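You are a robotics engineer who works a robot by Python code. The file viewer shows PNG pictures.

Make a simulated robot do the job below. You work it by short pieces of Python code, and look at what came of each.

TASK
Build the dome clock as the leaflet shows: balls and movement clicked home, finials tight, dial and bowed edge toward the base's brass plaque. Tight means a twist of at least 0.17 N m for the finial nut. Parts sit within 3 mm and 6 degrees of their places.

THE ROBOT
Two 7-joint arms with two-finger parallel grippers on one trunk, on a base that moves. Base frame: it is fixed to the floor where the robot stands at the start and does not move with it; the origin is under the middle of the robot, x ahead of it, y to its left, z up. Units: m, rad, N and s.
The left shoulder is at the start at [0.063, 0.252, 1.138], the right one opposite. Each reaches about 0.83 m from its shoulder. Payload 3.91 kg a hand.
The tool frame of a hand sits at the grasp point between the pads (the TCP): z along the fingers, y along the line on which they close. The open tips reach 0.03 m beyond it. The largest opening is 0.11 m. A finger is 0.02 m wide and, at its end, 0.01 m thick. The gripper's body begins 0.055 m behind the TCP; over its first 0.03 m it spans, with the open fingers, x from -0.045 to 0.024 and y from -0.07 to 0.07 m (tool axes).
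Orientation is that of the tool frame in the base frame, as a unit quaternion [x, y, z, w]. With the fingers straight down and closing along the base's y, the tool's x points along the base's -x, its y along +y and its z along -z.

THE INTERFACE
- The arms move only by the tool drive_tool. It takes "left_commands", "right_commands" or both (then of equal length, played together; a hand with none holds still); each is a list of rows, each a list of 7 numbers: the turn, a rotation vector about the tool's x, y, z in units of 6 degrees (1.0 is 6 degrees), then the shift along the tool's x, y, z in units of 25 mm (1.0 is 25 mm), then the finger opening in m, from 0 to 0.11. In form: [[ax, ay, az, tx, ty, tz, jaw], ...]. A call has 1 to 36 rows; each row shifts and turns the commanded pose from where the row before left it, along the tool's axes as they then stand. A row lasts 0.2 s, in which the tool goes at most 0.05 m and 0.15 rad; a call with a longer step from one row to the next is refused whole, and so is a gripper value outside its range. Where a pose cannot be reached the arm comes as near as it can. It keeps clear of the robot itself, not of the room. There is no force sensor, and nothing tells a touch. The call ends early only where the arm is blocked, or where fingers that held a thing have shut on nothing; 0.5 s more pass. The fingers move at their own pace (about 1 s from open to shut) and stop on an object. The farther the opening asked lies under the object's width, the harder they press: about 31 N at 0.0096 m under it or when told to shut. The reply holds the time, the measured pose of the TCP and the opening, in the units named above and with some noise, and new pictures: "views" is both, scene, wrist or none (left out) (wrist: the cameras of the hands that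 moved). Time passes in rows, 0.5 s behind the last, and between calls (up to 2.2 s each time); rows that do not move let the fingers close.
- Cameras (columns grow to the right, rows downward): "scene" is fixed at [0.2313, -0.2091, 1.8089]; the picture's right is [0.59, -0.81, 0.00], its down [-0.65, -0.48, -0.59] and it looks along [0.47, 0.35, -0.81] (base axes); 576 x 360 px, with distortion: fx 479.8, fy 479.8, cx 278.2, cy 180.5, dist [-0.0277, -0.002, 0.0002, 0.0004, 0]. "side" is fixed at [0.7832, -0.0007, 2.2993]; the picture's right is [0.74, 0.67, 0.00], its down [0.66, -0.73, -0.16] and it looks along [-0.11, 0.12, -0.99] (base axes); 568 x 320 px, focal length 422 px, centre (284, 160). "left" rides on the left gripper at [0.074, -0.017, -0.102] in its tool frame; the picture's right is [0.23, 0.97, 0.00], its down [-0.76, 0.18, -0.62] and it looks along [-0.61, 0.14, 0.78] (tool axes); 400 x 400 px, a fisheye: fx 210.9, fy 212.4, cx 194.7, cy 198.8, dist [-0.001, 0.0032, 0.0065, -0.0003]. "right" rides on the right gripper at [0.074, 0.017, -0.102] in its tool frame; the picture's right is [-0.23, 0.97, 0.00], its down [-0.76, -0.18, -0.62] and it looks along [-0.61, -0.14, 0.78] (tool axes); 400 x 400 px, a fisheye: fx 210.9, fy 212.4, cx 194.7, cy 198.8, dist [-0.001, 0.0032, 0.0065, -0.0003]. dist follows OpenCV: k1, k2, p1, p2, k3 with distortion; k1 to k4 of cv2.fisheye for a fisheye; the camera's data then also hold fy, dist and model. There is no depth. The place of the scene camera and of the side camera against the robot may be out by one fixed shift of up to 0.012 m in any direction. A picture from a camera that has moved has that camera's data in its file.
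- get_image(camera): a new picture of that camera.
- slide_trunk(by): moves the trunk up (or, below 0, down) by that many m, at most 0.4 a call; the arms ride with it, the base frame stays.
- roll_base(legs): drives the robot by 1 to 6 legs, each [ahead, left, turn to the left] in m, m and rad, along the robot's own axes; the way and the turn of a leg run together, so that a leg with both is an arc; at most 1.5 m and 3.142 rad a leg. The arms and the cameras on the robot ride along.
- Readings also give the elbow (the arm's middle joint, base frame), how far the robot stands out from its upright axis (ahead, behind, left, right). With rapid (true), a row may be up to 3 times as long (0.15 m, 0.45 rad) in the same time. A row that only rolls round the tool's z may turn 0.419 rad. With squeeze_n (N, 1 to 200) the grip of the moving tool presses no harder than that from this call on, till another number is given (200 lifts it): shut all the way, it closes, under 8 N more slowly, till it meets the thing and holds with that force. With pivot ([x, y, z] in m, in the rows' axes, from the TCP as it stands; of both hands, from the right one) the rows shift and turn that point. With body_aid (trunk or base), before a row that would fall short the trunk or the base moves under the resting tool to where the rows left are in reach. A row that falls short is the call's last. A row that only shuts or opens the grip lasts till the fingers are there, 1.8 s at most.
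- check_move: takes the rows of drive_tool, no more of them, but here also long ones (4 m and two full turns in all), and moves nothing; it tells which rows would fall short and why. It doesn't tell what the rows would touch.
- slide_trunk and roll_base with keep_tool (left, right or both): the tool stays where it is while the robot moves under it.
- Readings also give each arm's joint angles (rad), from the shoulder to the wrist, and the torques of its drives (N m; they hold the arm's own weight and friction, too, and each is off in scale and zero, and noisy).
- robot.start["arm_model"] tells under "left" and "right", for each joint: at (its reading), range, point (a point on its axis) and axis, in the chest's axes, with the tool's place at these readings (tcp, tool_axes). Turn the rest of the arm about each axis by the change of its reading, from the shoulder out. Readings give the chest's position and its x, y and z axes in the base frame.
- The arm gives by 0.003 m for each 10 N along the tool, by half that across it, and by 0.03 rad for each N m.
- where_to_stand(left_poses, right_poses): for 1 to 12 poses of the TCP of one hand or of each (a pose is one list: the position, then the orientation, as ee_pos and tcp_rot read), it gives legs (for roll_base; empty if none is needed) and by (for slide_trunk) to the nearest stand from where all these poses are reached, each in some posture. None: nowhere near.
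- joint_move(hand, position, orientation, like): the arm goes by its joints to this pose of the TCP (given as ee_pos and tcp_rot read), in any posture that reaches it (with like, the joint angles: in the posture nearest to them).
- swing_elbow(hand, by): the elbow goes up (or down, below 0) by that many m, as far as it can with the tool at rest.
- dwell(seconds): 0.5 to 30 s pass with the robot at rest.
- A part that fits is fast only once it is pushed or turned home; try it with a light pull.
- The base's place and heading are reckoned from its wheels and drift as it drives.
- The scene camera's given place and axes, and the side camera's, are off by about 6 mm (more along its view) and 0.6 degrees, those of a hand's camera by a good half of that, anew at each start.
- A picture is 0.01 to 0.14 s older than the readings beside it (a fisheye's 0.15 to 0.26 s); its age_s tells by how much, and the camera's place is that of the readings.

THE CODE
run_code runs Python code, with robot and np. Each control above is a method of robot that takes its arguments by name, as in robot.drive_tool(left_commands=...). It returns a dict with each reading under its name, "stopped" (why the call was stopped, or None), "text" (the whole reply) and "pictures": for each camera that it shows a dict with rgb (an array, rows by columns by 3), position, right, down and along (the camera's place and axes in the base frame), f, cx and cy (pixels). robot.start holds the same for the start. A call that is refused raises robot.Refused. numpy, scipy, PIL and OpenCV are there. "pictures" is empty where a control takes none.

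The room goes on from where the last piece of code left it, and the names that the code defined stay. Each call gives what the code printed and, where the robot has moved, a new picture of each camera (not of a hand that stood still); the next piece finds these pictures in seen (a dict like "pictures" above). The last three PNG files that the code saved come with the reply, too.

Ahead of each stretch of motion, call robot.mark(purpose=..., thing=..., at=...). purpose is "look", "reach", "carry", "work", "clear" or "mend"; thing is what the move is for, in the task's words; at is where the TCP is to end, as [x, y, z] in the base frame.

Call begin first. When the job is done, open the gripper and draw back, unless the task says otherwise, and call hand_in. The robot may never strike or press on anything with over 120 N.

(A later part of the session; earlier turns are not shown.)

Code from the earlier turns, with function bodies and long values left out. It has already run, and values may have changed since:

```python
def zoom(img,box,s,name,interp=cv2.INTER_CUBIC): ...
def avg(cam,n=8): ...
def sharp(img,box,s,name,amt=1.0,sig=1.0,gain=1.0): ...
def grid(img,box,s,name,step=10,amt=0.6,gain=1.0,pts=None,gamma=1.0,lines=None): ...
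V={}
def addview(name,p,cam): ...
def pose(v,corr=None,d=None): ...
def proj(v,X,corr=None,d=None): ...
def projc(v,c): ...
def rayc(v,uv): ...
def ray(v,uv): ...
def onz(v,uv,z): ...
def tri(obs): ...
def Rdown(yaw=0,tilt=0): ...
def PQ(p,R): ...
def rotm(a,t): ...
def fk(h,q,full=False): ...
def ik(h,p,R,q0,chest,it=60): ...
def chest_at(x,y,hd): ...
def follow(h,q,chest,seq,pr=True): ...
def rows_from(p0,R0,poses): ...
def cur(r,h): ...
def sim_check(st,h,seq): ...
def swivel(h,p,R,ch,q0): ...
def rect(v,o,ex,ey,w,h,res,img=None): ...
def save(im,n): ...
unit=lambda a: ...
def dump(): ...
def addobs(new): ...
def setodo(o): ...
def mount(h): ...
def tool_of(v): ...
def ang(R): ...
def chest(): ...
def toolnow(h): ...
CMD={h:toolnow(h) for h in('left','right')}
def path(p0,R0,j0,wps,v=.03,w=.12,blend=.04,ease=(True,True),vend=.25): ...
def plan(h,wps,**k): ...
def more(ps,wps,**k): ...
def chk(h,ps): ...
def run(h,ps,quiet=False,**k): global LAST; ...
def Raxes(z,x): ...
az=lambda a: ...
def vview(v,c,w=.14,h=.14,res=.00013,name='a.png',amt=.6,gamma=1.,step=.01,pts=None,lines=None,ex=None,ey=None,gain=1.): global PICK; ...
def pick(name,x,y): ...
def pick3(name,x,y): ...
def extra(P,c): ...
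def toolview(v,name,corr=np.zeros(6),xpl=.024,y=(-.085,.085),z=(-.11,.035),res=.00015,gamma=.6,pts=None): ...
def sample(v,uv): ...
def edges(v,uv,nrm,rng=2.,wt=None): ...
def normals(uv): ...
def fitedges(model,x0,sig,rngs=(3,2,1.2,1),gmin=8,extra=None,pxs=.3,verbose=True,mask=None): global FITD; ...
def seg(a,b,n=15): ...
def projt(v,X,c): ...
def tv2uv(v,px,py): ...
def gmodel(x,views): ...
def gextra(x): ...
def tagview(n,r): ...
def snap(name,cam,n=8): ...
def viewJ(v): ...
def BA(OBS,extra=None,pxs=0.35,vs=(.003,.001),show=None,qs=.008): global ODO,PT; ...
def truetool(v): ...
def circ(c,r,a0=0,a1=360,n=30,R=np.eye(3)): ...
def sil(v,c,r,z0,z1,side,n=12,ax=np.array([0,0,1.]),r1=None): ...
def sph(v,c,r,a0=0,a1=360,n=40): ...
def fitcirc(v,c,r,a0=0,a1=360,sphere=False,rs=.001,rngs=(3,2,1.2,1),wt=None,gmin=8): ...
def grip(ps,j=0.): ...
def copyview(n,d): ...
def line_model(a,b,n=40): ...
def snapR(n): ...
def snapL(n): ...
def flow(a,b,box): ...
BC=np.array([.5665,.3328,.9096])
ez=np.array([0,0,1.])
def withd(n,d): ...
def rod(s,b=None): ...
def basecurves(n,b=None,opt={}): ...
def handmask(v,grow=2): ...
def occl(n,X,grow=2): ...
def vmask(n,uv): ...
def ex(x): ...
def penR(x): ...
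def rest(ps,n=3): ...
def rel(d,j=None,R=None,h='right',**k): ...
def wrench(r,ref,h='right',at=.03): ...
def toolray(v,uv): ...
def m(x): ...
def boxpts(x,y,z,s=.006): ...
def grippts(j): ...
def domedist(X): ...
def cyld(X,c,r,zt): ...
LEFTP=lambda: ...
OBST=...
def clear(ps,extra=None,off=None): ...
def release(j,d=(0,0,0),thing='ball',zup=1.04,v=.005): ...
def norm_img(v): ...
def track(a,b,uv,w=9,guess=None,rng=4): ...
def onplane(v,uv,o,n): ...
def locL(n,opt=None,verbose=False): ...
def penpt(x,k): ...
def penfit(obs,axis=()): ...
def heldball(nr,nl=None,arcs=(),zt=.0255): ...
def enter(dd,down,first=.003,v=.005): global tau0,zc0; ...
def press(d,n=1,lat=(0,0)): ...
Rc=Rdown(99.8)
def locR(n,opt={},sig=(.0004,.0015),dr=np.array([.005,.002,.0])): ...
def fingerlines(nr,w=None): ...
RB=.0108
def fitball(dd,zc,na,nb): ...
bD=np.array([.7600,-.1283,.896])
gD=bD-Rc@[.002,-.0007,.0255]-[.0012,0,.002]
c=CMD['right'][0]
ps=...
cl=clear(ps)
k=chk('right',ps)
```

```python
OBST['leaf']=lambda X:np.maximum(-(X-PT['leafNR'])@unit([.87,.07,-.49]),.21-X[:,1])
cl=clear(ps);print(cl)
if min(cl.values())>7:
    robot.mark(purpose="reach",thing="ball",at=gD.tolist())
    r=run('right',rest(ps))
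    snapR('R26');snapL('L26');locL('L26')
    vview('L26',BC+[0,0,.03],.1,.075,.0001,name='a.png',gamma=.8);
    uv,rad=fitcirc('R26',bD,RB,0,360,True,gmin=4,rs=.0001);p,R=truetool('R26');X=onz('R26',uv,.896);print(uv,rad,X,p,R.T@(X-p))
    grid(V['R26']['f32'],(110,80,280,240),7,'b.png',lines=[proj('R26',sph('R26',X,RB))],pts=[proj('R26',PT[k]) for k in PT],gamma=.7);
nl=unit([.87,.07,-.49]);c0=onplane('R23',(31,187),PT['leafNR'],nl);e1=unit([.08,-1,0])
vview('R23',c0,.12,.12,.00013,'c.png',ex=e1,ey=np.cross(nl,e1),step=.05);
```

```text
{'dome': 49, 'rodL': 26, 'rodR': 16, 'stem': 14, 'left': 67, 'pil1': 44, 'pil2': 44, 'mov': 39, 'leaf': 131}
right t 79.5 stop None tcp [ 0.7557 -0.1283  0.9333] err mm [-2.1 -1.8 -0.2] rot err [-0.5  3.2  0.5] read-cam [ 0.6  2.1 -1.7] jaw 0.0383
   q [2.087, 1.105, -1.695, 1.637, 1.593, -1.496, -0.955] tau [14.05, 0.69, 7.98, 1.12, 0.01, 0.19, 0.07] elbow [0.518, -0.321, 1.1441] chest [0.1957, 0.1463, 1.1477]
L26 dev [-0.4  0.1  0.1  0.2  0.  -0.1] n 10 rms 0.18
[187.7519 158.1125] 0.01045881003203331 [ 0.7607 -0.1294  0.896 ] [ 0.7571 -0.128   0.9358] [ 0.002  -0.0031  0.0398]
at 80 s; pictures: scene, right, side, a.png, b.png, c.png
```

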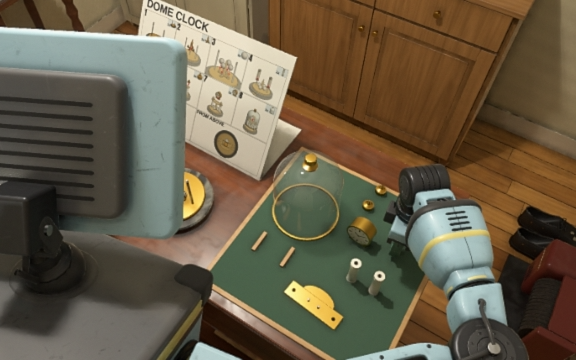

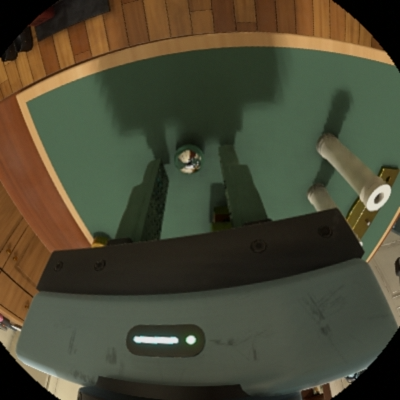

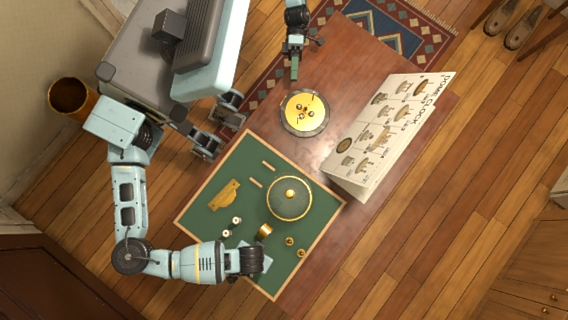

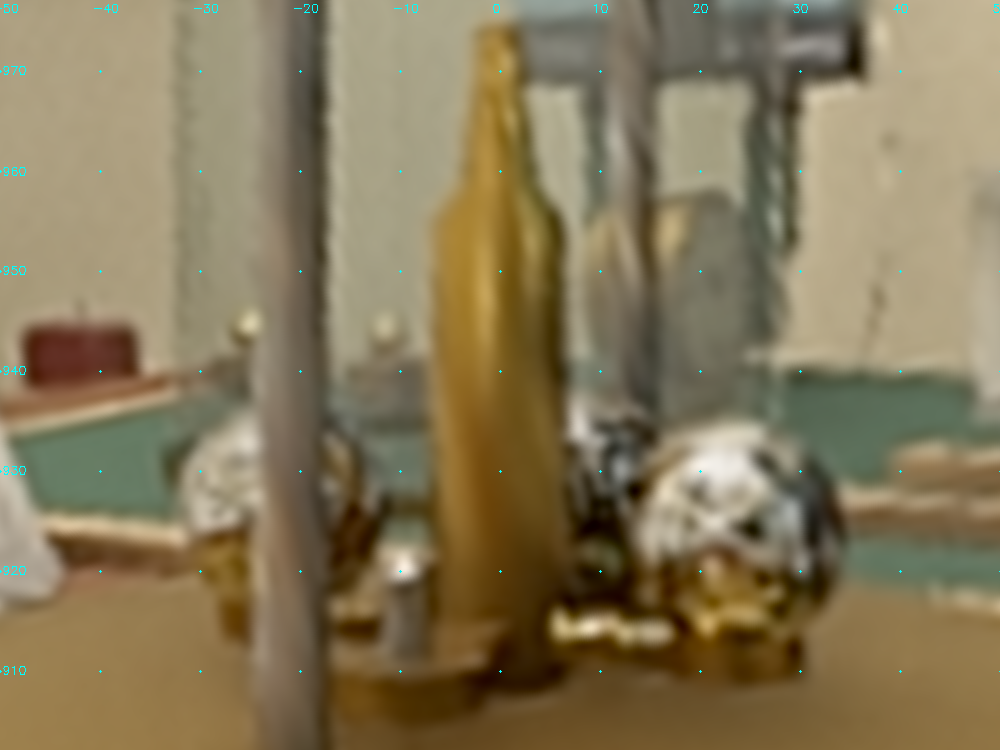

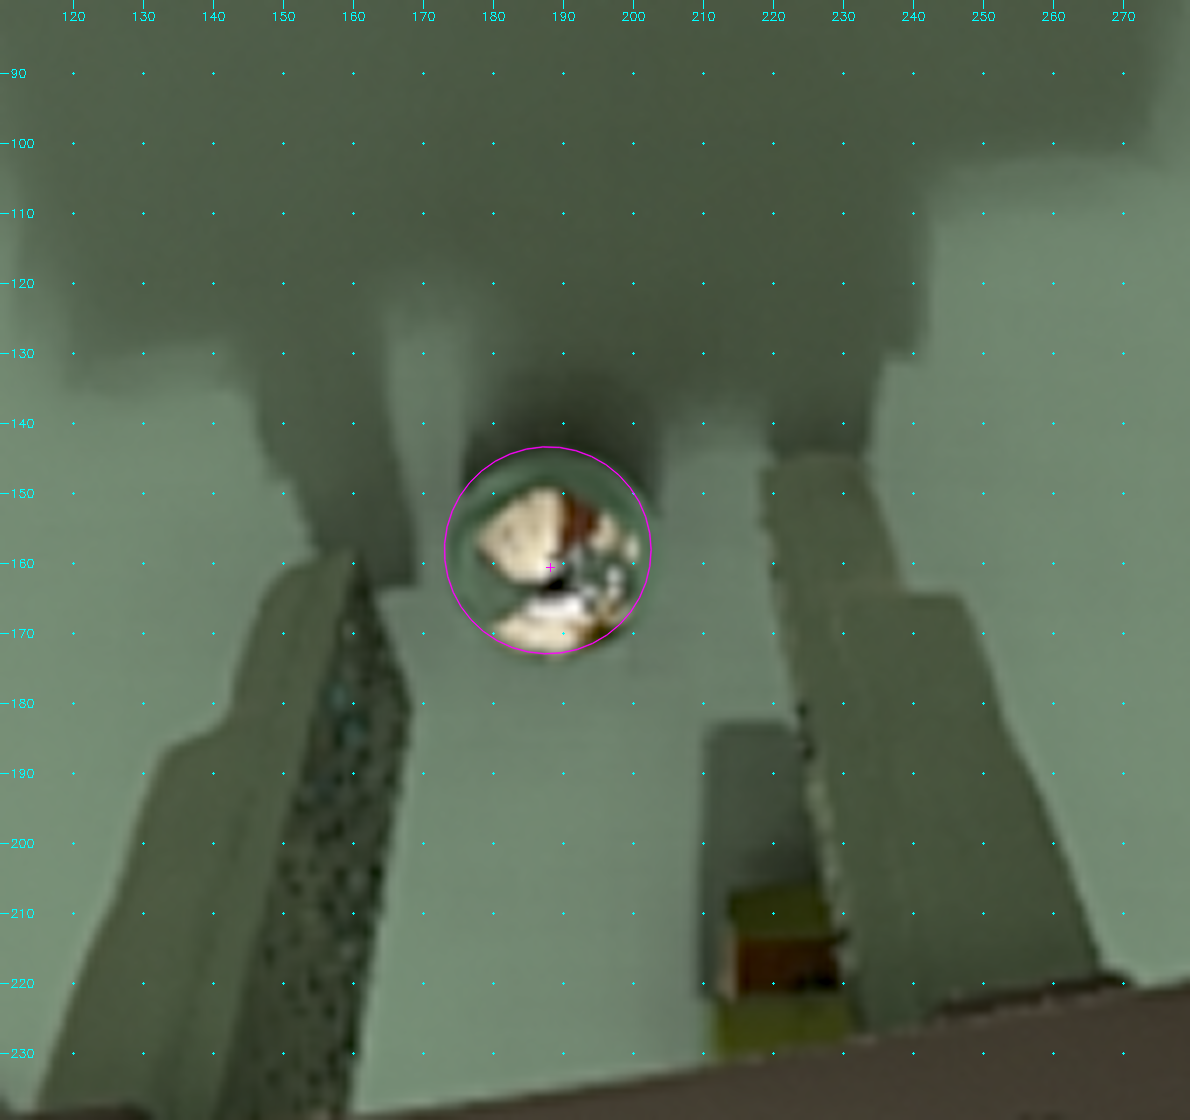

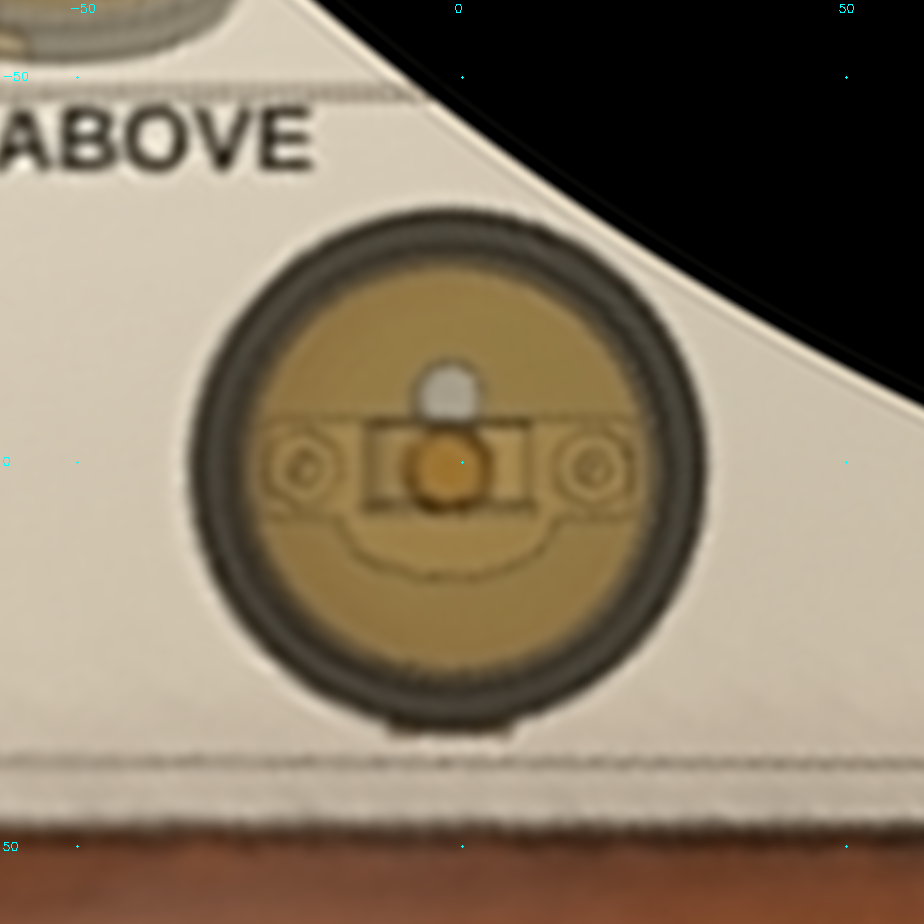

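```python
r=run('right',grip(rel([.0023,.0006,-.0148],j=.033,v=.01)))
c=CMD['right'][0];pk=BC+.024*az(99)
hov=pk*[1,1,0]+[0,0,.946]-Rc@[.002,-.0007,.0262]-[-.0008,-.0003,.0015]
ps=plan('right',[([c[0],c[1],1.02],None,None),([.57,-.03,1.06],None,None),([hov[0],hov[1],1.06],None,None),(hov,None,None)],v=.04,w=.145,blend=[.04,.1,.022])
cl=clear(ps,extra=np.array([[0,0,.0365]]));k=chk('right',ps);print(k,cl)
if r['right_gripper_width']>.018 and min(cl.values())>7:
    robot.mark(purpose="carry",thing="ball",at=(hov-[0,0,.02]).tolist())
    r=run('right',rest(ps))
    snapR('R27');snapL('L27');locR('R27');locL('L27')
    vview('L27',BC+[0,0,.03],.1,.075,.0001,name='a.png',gamma=.8,lines=fingerlines('R27'));
    grid(V['R27']['f32'],(100,50,290,230),6,'b.png',lines=[c[1] for c in basecurves('R27')],gamma=.8);
```

```text
right t 81.1 stop None tcp [ 0.7579 -0.1278  0.9175] err mm [-2.1 -2.  -1.2] rot err [-0.1  4.9  0.6] read-cam [0.2 3.3 1.2] jaw 0.0204
   q [2.061, 1.096, -1.698, 1.627, 1.581, -1.47, -0.956] tau [14.44, 0.47, 7.87, 0.93, 0.05, 0.14, 0.11] elbow [0.5218, -0.32, 1.1393] chest [0.1956, 0.1463, 1.1477]
(22, 'every row is in reach') {'dome': 63, 'rodL': 12, 'rodR': 29, 'stem': 11, 'left': 44, 'pil1': 45, 'pil2': 45, 'mov': 38, 'leaf': 143}
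right t 86.2 stop None tcp [0.5608 0.3589 0.9728] err mm [-1.7  0.3  2.1] rot err [2.5 2.3 0.5] read-cam [ 0.4  0.2 -0.9] jaw 0.0204
   q [2.204, -0.105, -1.698, 1.37, 1.766, -1.463, -0.031] tau [16.98, 2.53, 7.45, -0.07, 0.02, 0.12, 0.1] elbow [0.5732, 0.0518, 1.1899] chest [0.1962, 0.1462, 1.1468]
edge res 0.66/0.46(4) -0.18/0.52(17) 0.43/0.18(20) -0.01/0.25(20) - -0.53/0.46(9) -0.00/0.31(98) 0.01/0.49(83)
R27 dev [ 0.1  0.9  0.1  1.  -3.   0.8] true tcp [0.5609 0.3585 0.9724] (np.float64(100.17), array([-0.0001,  0.0018, -1.    ])) true-cmd [-1.6 -0.2  1.7] true-cam [ 0.1 -0.4 -0.4]
L27 dev [-1.  -1.1 -0.2  0.6 -0.2 -0.4] n 10 rms 0.59
at 86 s; pictures: scene, right, side, a.png, b.png
```

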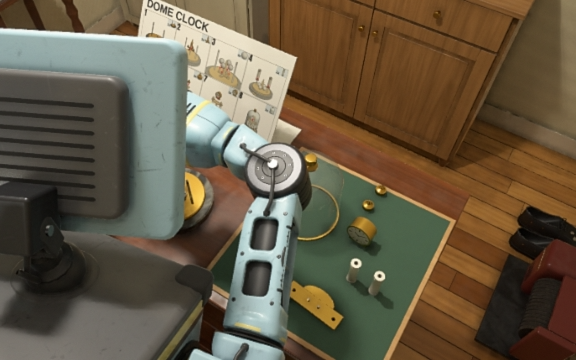

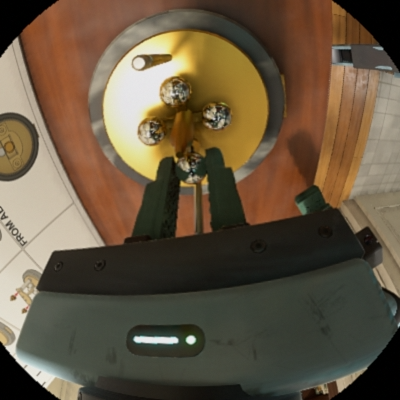

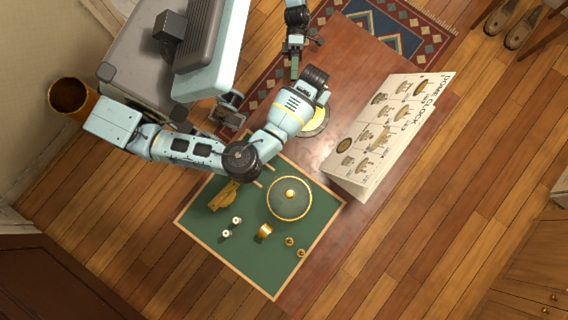

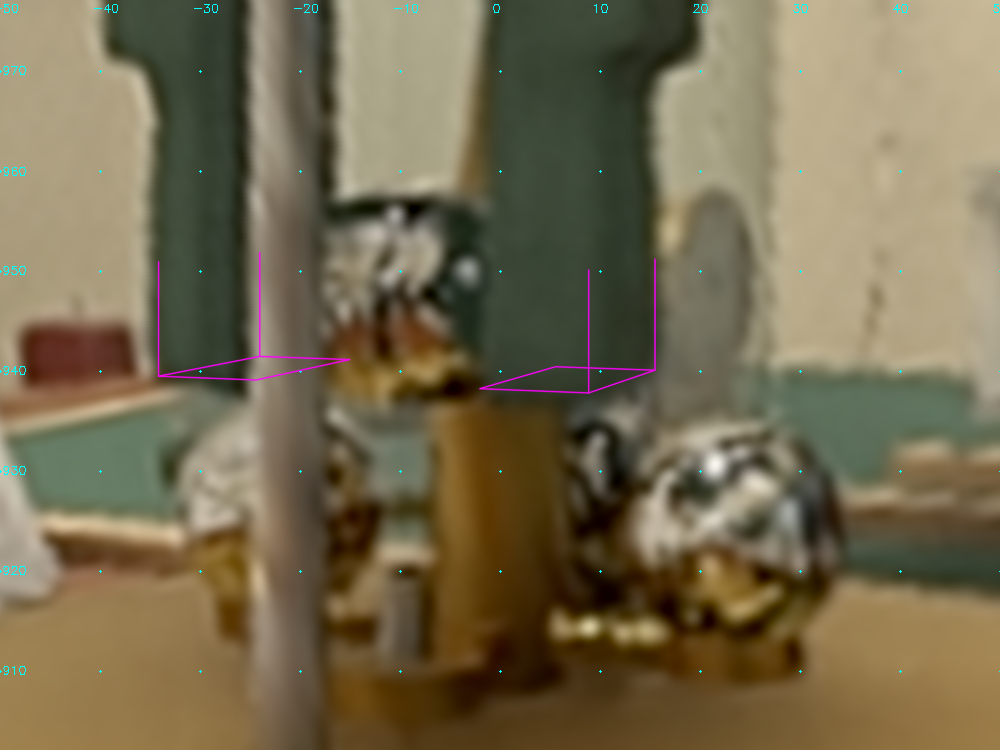

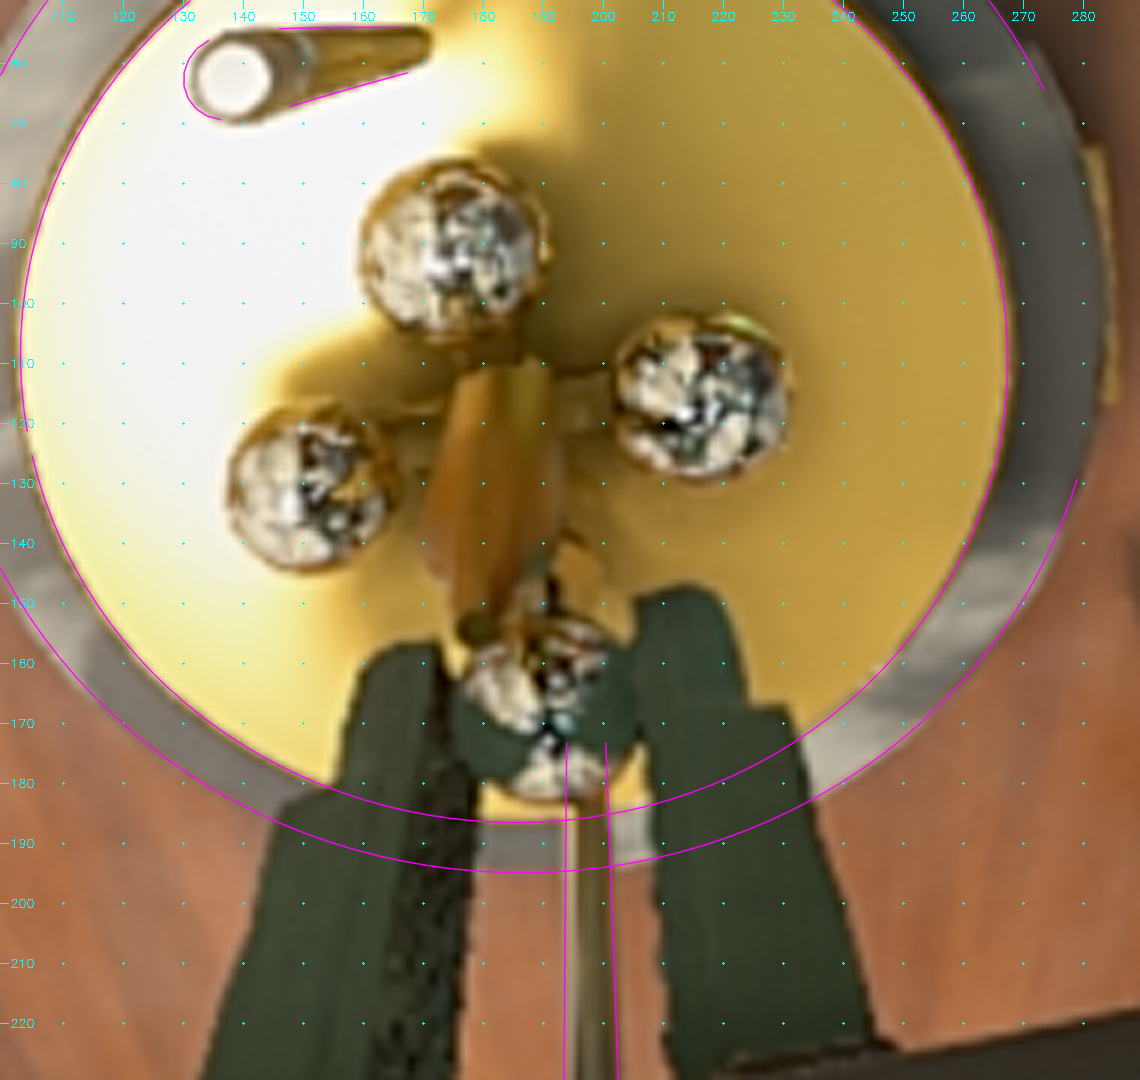

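```python
xp=penfit([('R27','top',(179.3,154.2),.3),('R27','ballR',(175.2,91.3),.3),('R27','ballB',(151.5,130.2),.3),('R27','ballF',(216.7,115.5),.3),('L27','pinL',pick('a.png',403,562),.3),('L27','ballF',pick('a.png',738,530),.4),('L26','top',proj('L26',pick3('a.png',497,22)),.4)],[('L27',pick('a.png',499,500))])
bw=heldball('R27','L27',[(65,115)]);t=penpt(xp,'pinL');print(t,(t-bw)*1000)
grid(V['R27']['f32'],(135,70,240,195),9,'b.png',lines=[proj('R27',sph('R27',c,RB)) for c in[bw]+[penpt(xp,'ball'+k) for k in'FBR']]+[proj('R27',circ(penpt(xp,'discL'),.0073))],pts=[proj('R27',penpt(xp,k)) for k in('top','pinL')],gamma=.8);
vview('L27',BC+[0,0,.03],.1,.075,.0001,name='c.png',gamma=.8,lines=[sph('L27',c,RB) for c in(bw,penpt(xp,'ballF'))]+[circ(penpt(xp,'discL'),.0073)],pts=[penpt(xp,'pinL'),bw]);
```

```text
pend [ 0.5663  0.3325  0.916   9.2175 -0.0043 -0.0075  0.024   0.0092  0.0089  0.0586] [('R27', 'top', (-0.3, 0.2)), ('R27', 'ballR', (-0.3, -0.4)), ('R27', 'ballB', (-0.2, 0.2)), ('R27', 'ballF', (-0.4, 0.9)), ('L27', 'pinL', (-0.2, 0.6)), ('L27', 'ballF', (-0.8, -0.3)), ('L26', 'top', (-0.5, 0.7))]
edge res -0.01/0.37(22) 0.02/0.32(15)
ball in tool [ 0.002  -0.0006  0.0249] world [0.5619 0.3567 0.9474]
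[0.5624 0.3562 0.925 ] [  0.5407  -0.4976 -22.4023]
at 86 s; pictures: b.png, c.png
```

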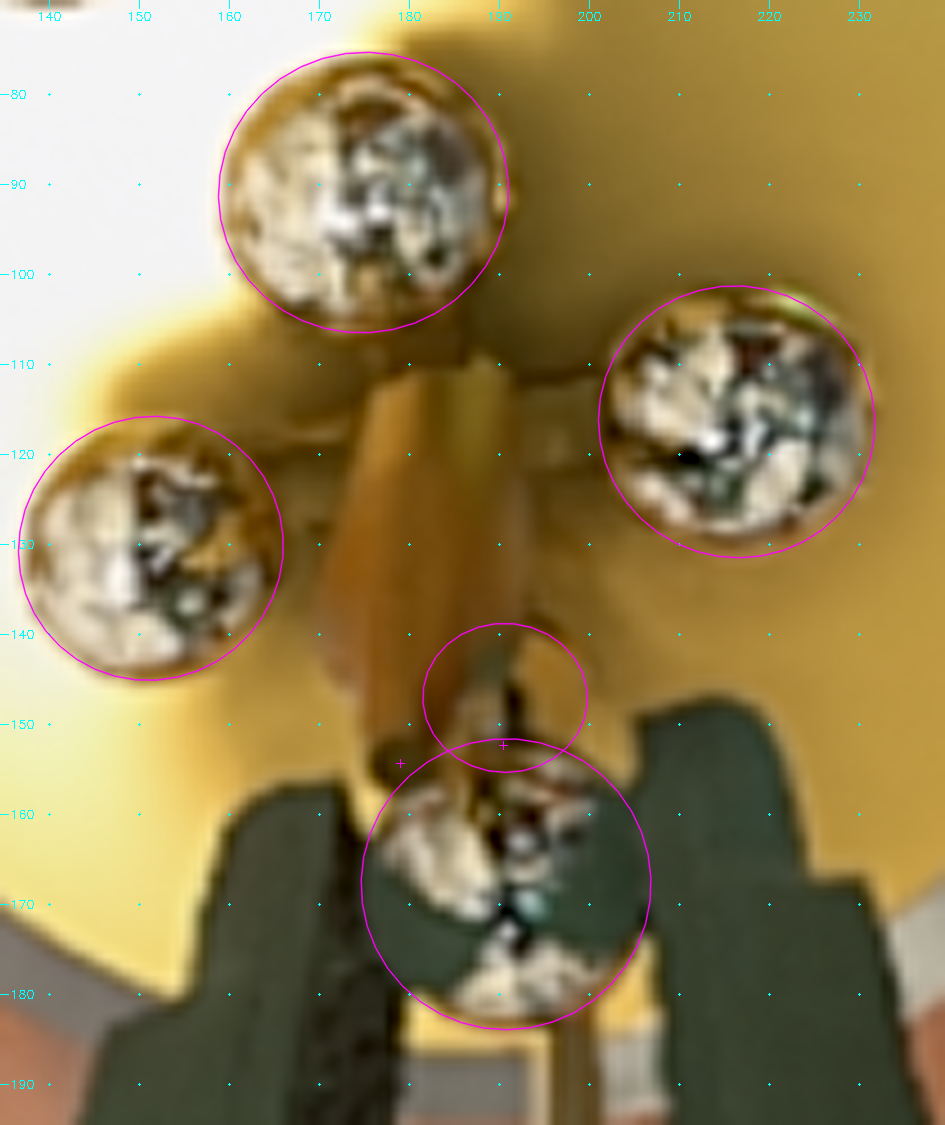

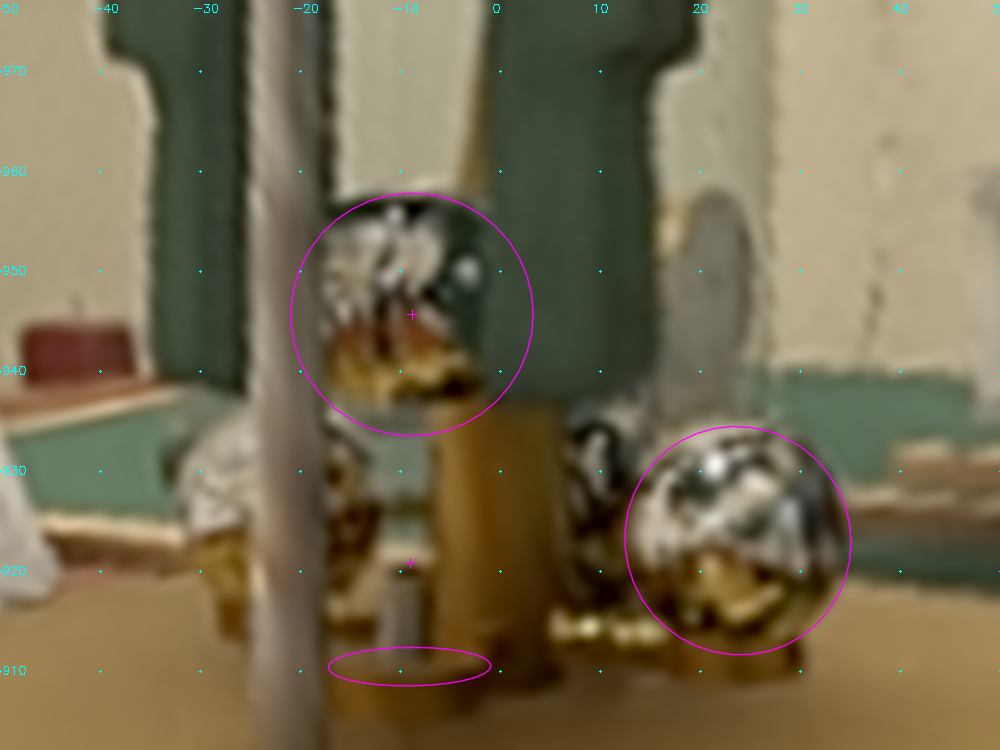

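```python
def fitball(dd,zc,na,nb):
    tot=zc-.9240
    F,dz=enter(dd,tot-.0055,first=.004)
    ok=False
    if F[2]<4.5 and dz>tot-.008:
        robot.mark(purpose="work",thing="ball",at=(CMD['right'][0]-[0,0,.007]).tolist())
        F,dz=press(tot-dz+.0075)
        ok=F[2]>10 and dz>tot-.0015
    snapR('R'+na);snapL('L'+na);locL('L'+na);locR('R'+na)
    vview('L'+na,BC+[0,0,.03],.1,.075,.0001,name='a.png',gamma=.8);
    if ok:
        F,dz=press(-.0108,2)
        snapR('R'+nb);snapL('L'+nb);locL('L'+nb);locR('R'+nb)
        vview('L'+nb,BC+[0,0,.03],.1,.075,.0001,name='b.png',gamma=.8);
    save(np.hstack([grid(V['R'+n]['f32'],(125,70,250,215),6,None,gamma=.8) for n in((na,nb) if ok else (na,))]),'c.png')
fitball([.0006,-.0004],.9474,'28','29')
```

```text
right t 87.7 stop None tcp [0.5623 0.3584 0.9524] err mm [-0.8  0.1 -0.4] rot err [ 2.2  2.1 -0.5] read-cam [-0.4  1.2 -0.3] jaw 0.0204
   q [2.173, -0.105, -1.717, 1.37, 1.738, -1.44, -0.03] tau [16.46, 3.13, 7.38, 0.09, -0.05, 0.24, 0.09] elbow [0.5758, 0.0551, 1.1766] chest [0.1963, 0.1462, 1.1468]
F [-0.2 -0.5  0.8] went 0.020421744182599122
right t 89.0 stop None tcp [0.5613 0.3582 0.9472] err mm [-1.8 -0.1  4.9] rot err [ 3.2  1.1 -1.2] read-cam [ 0.5  3.2 -0.4] jaw 0.0202
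   q [2.161, -0.106, -1.721, 1.368, 1.728, -1.435, -0.028] tau [13.54, 1.29, 5.21, 0.26, -0.07, 0.37, 0.12] elbow [0.5772, 0.0533, 1.1732] chest [0.1957, 0.1459, 1.1469]
F [-0.1 -1.3  8.3] went 0.025544259407756953
L28 dev [-0.4 -0.8  0.7  0.2  0.4 -0.2] n 10 rms 0.24
edge res -1.23/0.07(10) 0.30/0.35(12) 0.27/0.16(20) -0.11/0.52(19) - -0.54/0.44(8) -0.01/0.30(96) 0.12/0.47(74)
R28 dev [ 0.1  2.5  0.2  1.1 -1.4  0.1] true tcp [0.5614 0.3587 0.9484] (np.float64(100.12), array([-0.0003,  0.0027, -1.    ])) true-cmd [-1.8  0.4  6.1] true-cam [0.  0.5 1.1]
at 89 s; pictures: scene, right, side, a.png, c.png
```

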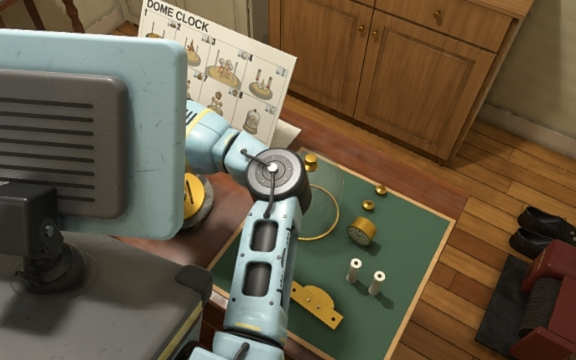

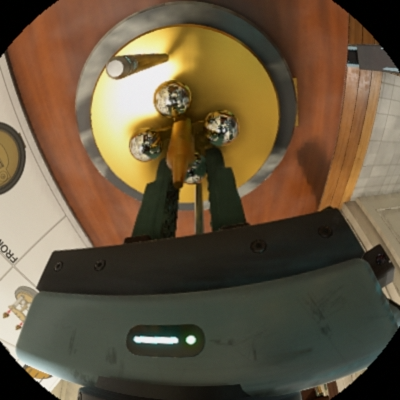

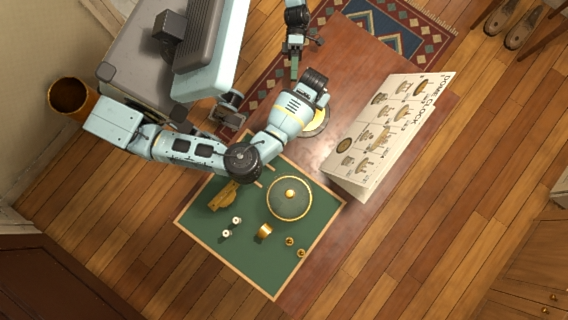

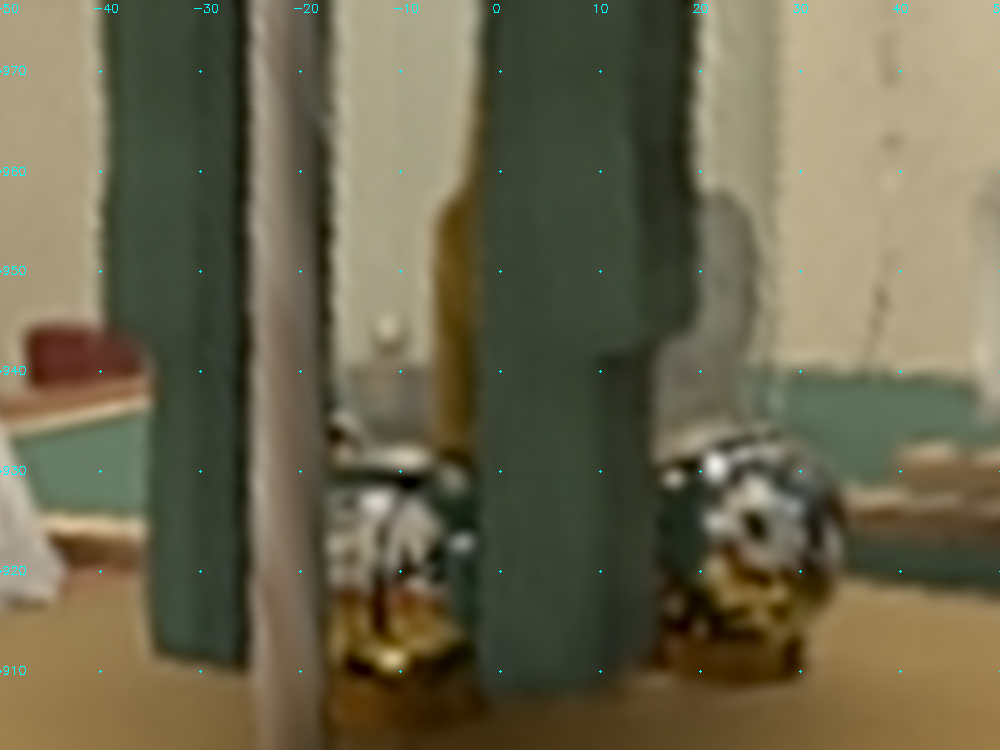

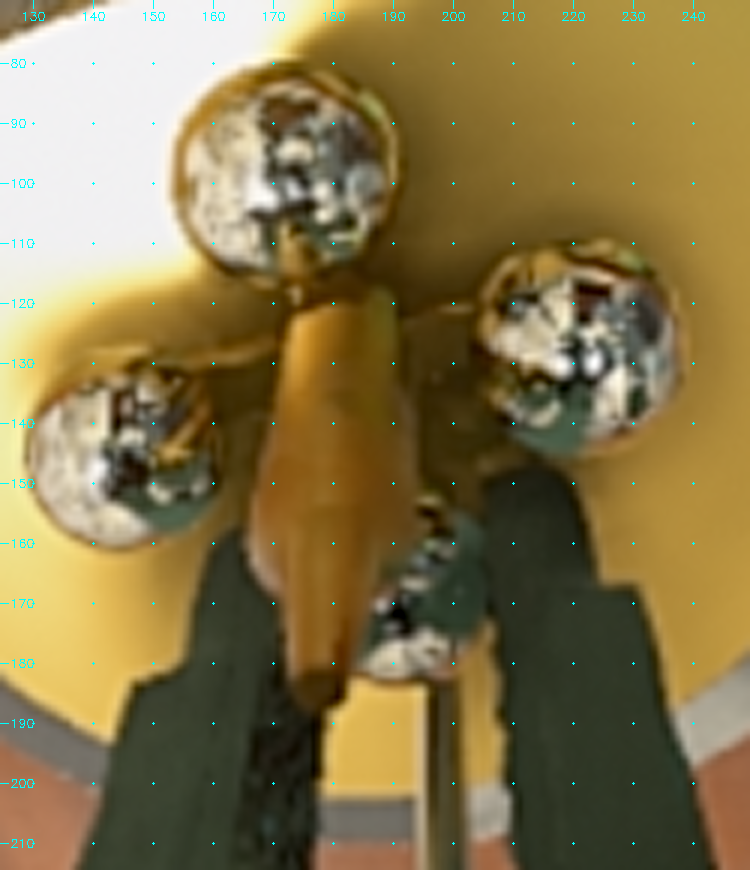

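```python
F,dz=press(.0025,0)
F,dz=press(-.0115,2)
snapR('R29');snapL('L29');locL('L29');locR('R29')
vview('L29',BC+[0,0,.03],.1,.075,.0001,name='a.png',gamma=.8);
save(np.hstack([grid(V['R'+n]['f32'],(125,70,250,215),6,None,gamma=.8) for n in('28','29')]),'b.png')
save(np.hstack([vview(n,PT['pil2']-[0,0,.035],.05,.13,.00012,name=None,gamma=.7) for n in('R22','R26','S1')]),'c.png')
```

```text
right t 89.5 stop None tcp [0.5611 0.3584 0.9462] err mm [-2.   0.1  6.4] rot err [ 3.4  2.2 -2.6] read-cam [1.3 2.2 1. ] jaw 0.0202
   q [2.159, -0.106, -1.721, 1.368, 1.726, -1.433, -0.028] tau [12.33, 2.8, 4.11, 0.5, -0.08, 0.15, 0.01] elbow [0.5783, 0.0519, 1.1748] chest [0.1953, 0.1468, 1.1464]
F [-0.4 -0.2 10.9] went 0.02653645598563925
right t 91.0 stop None tcp [0.5611 0.3585 0.952 ] err mm [-2.   0.3  0.6] rot err [3.6 2.5 0.3] read-cam [-0.8  2.2  0. ] jaw 0.0202
   q [2.178, -0.105, -1.726, 1.374, 1.747, -1.429, -0.03] tau [16.85, 2.6, 7.88, -0.44, 0.02, 0.17, 0.06] elbow [0.5767, 0.0514, 1.1812] chest [0.1961, 0.1469, 1.1472]
F [-0.  -0.3 -0.9] went 0.020816596997964565
L29 dev [-0.7 -0.6 -0.3  0.7 -0.3 -0.3] n 10 rms 0.65
edge res - -0.08/0.33(14) 0.40/0.16(20) -0.16/0.44(20) - 0.03/0.46(6) -0.08/0.30(98) -0.02/0.52(78)
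R29 dev [ 0.1  0.1  0.   1.3 -1.6 -0.2] true tcp [0.5611 0.3586 0.9532] (np.float64(100.13), array([ 0.0003,  0.0029, -1.    ])) true-cmd [-2.   0.3  1.9] true-cam [0.  0.  1.2]
at 91 s; pictures: scene, right, side, a.png, b.png, c.png
```

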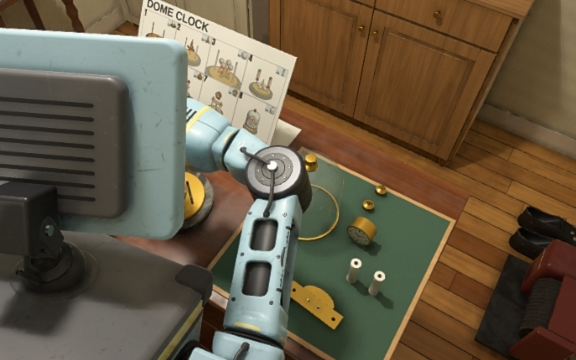

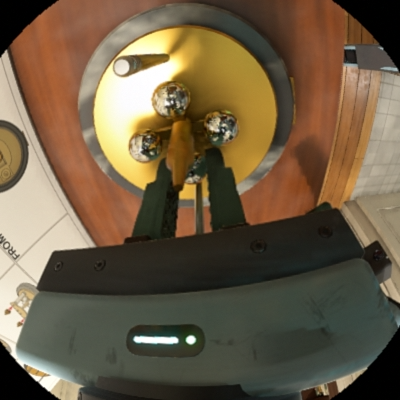

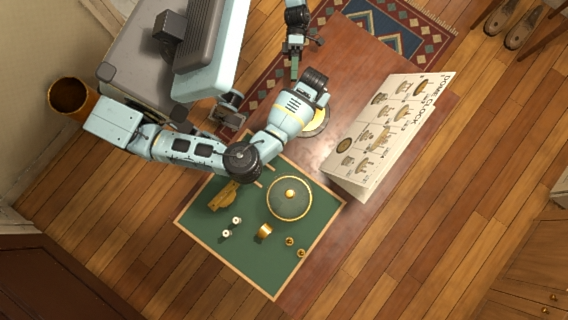

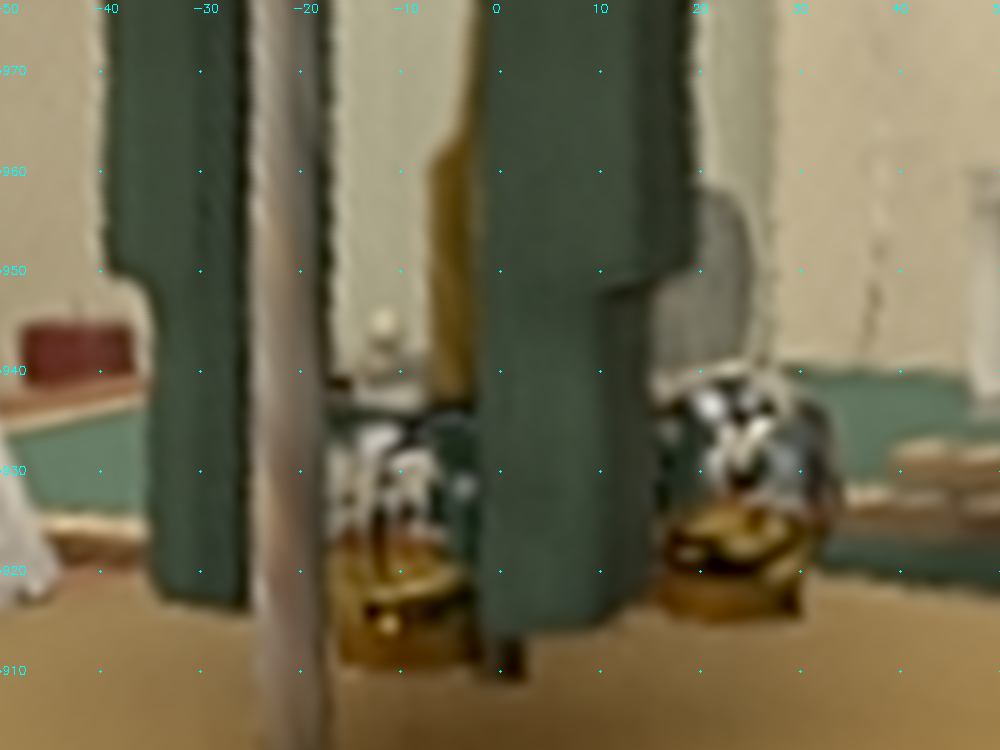

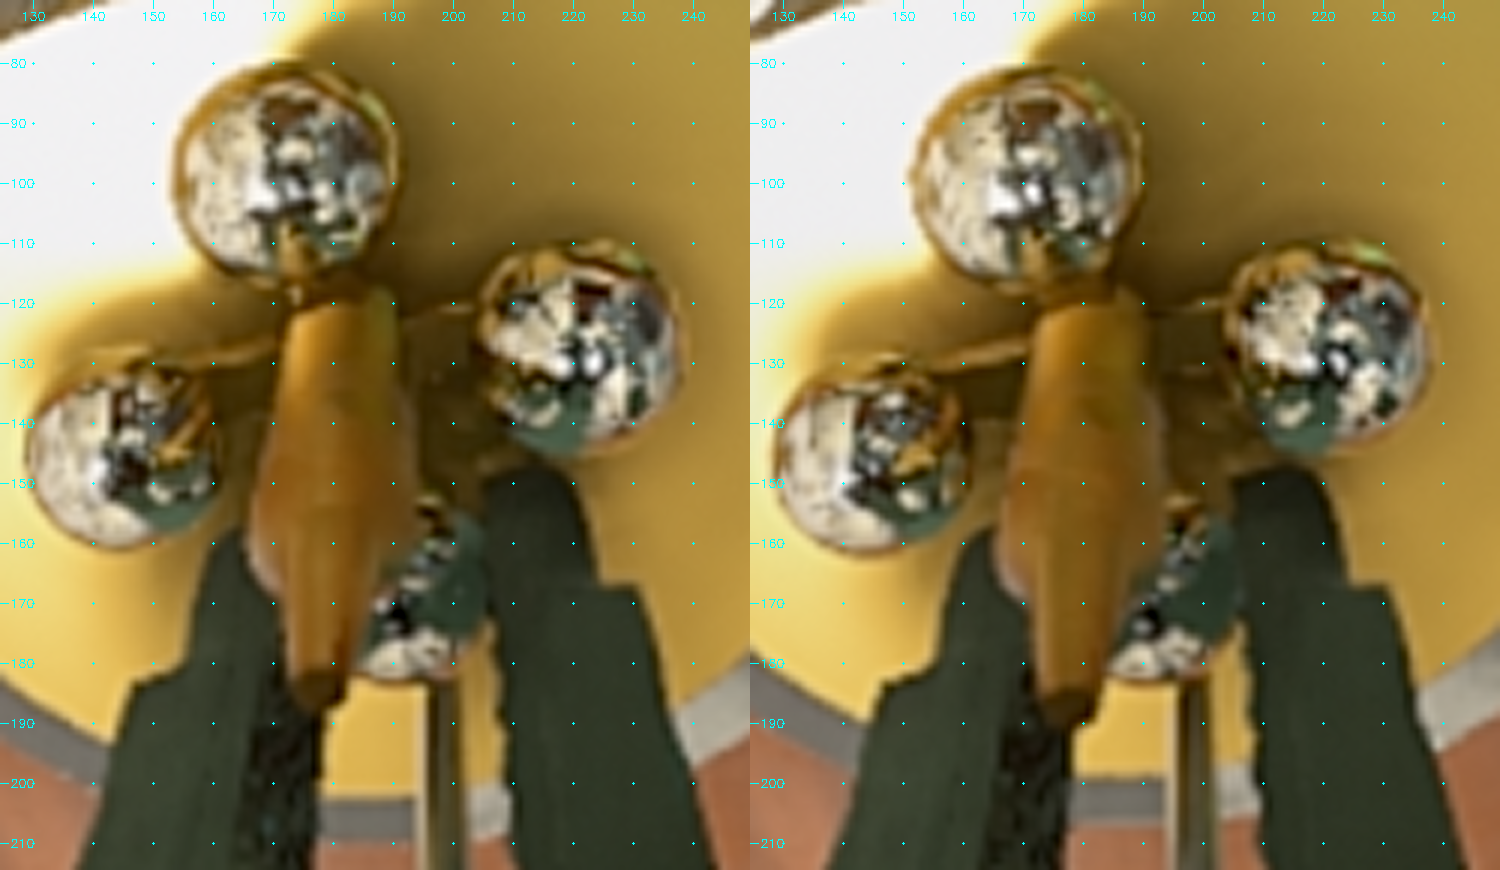

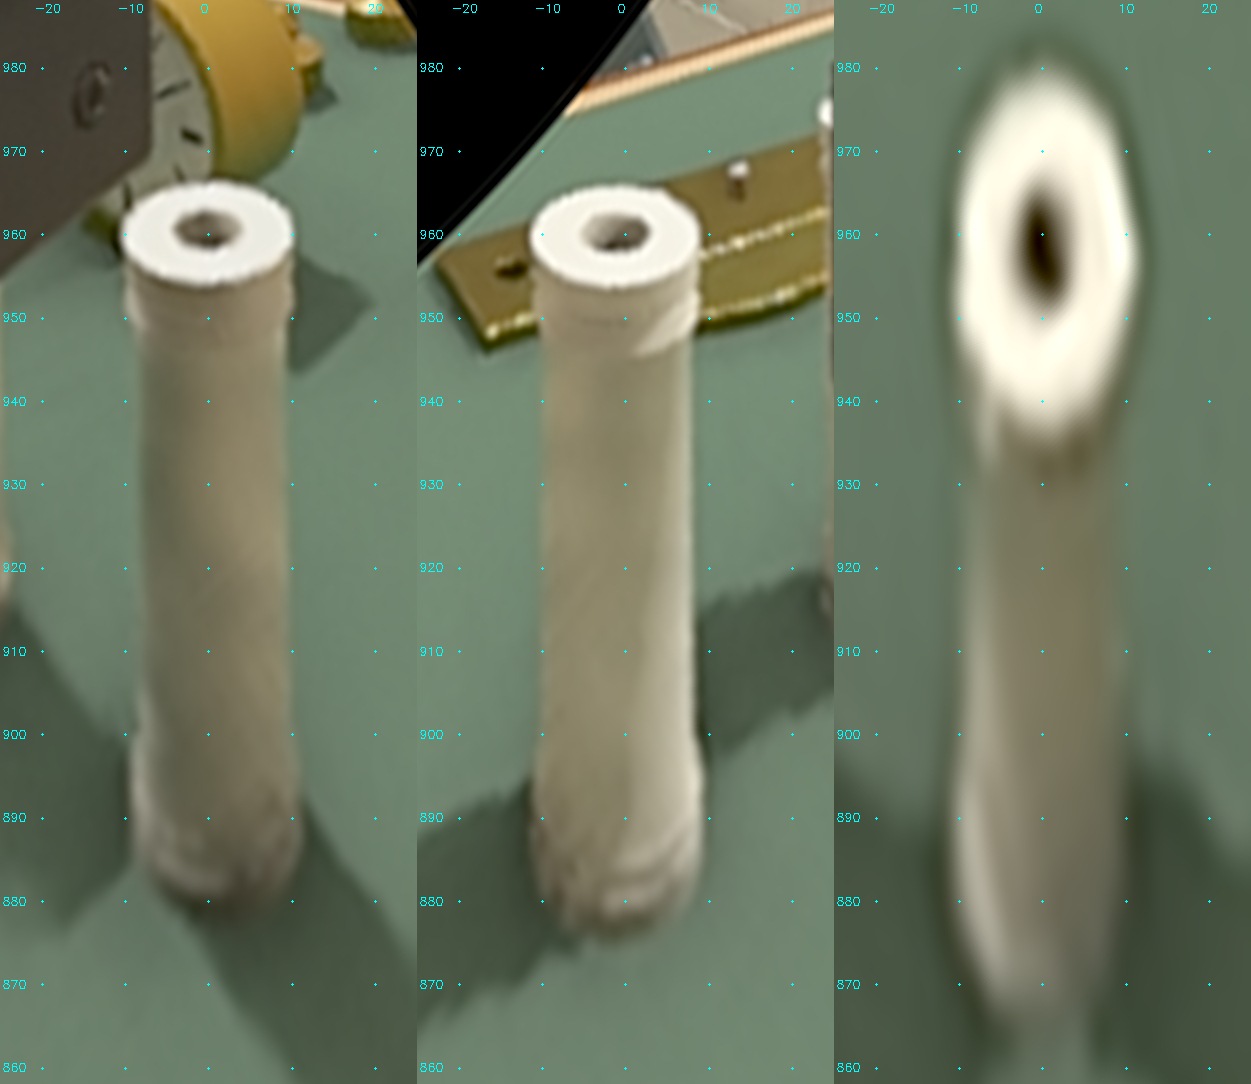

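```python
xp=penfit([('R29','top',(177.8,187.6),.5),('R29','ballR',(170.2,99.5),.3),('R29','ballB',(144.8,146.2),.3),('R29','ballF',(220.5,127.3),.3)])
release(.032,(.0005,0,-.004))
Rp=Rdown(35);p1=np.array([.6424,-.0873,.967]);g=p1-Rp@[0,-.0007,0]-[.0002,0,.002]
c=CMD['right'][0]
ps=plan('right',[([c[0],c[1],1.06],None,.032),([.565,.03,1.07],Rdown(60),.036),([g[0],g[1],1.04],Rp,.038),(g+[0,0,.012],Rp,.038)],v=.04,w=.145,blend=[.022,.1,.03])
o1=OBST.pop('pil1')
cl=clear(ps);k=chk('right',ps);print(k,cl)
if min(cl.values())>7 and cl['dome']>20 and 'every' in k[1]:
    robot.mark(purpose="reach",thing="pillar",at=g.tolist())
    r=run('right',rest(ps,2))
    snapR('R30');snapL('L30');locL('L30')
    vview('L30',BC+[0,0,.03],.1,.075,.0001,name='a.png',gamma=.8);
    uv,rad=fitcirc('R30',PT['pil1']*[1,1,0]+[0,0,.959],.0102,rngs=(5,3,2,1));p,R=truetool('R30');X=onz('R30',uv,.959);print(uv,rad,X,p,R.T@(X-p))
    grid(V['R30']['f32'],(110,80,280,240),7,'b.png',lines=[proj('R30',circ(X,rad)),proj('R30',circ(X-ez*.0725,.01))],gamma=.7);
```

```text
pend [ 0.5667  0.3339  0.9165 11.0922 -0.0679 -0.0181  0.0247  0.009   0.0099  0.0603] [('R29', 'top', (0.2, -0.2)), ('R29', 'ballR', (-0.2, 0.2)), ('R29', 'ballB', (0.4, -0.5)), ('R29', 'ballF', (-0.3, 0.1))]
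(19, 'every row is in reach') {'dome': 57, 'rodL': 16, 'rodR': 36, 'stem': 14, 'left': 38, 'pil2': 9, 'mov': 55, 'leaf': 133}
right t 96.4 stop None tcp [ 0.6391 -0.0877  0.9768] err mm [-2.7 -1.  -0.2] rot err [ 3.1  1.3 -3.3] read-cam [-0.6  2.1  0.6] jaw 0.0383
   q [2.311, 1.239, -1.792, 2.131, 1.67, -1.555, 0.532] tau [11.0, -1.06, 7.2, 0.54, 0.09, 0.11, 0.06] elbow [0.4853, -0.3512, 1.1696] chest [0.1954, 0.1466, 1.1467]
L30 dev [-0.7 -0.3 -0.8  0.4 -0.2 -0.4] n 10 rms 0.21
[191.6275 175.1407] 0.010115682095963037 [ 0.6415 -0.0874  0.959 ] [ 0.6404 -0.0874  0.9788] [-0.0008 -0.0006  0.0198]
at 96 s; pictures: scene, right, side, a.png, b.png
```

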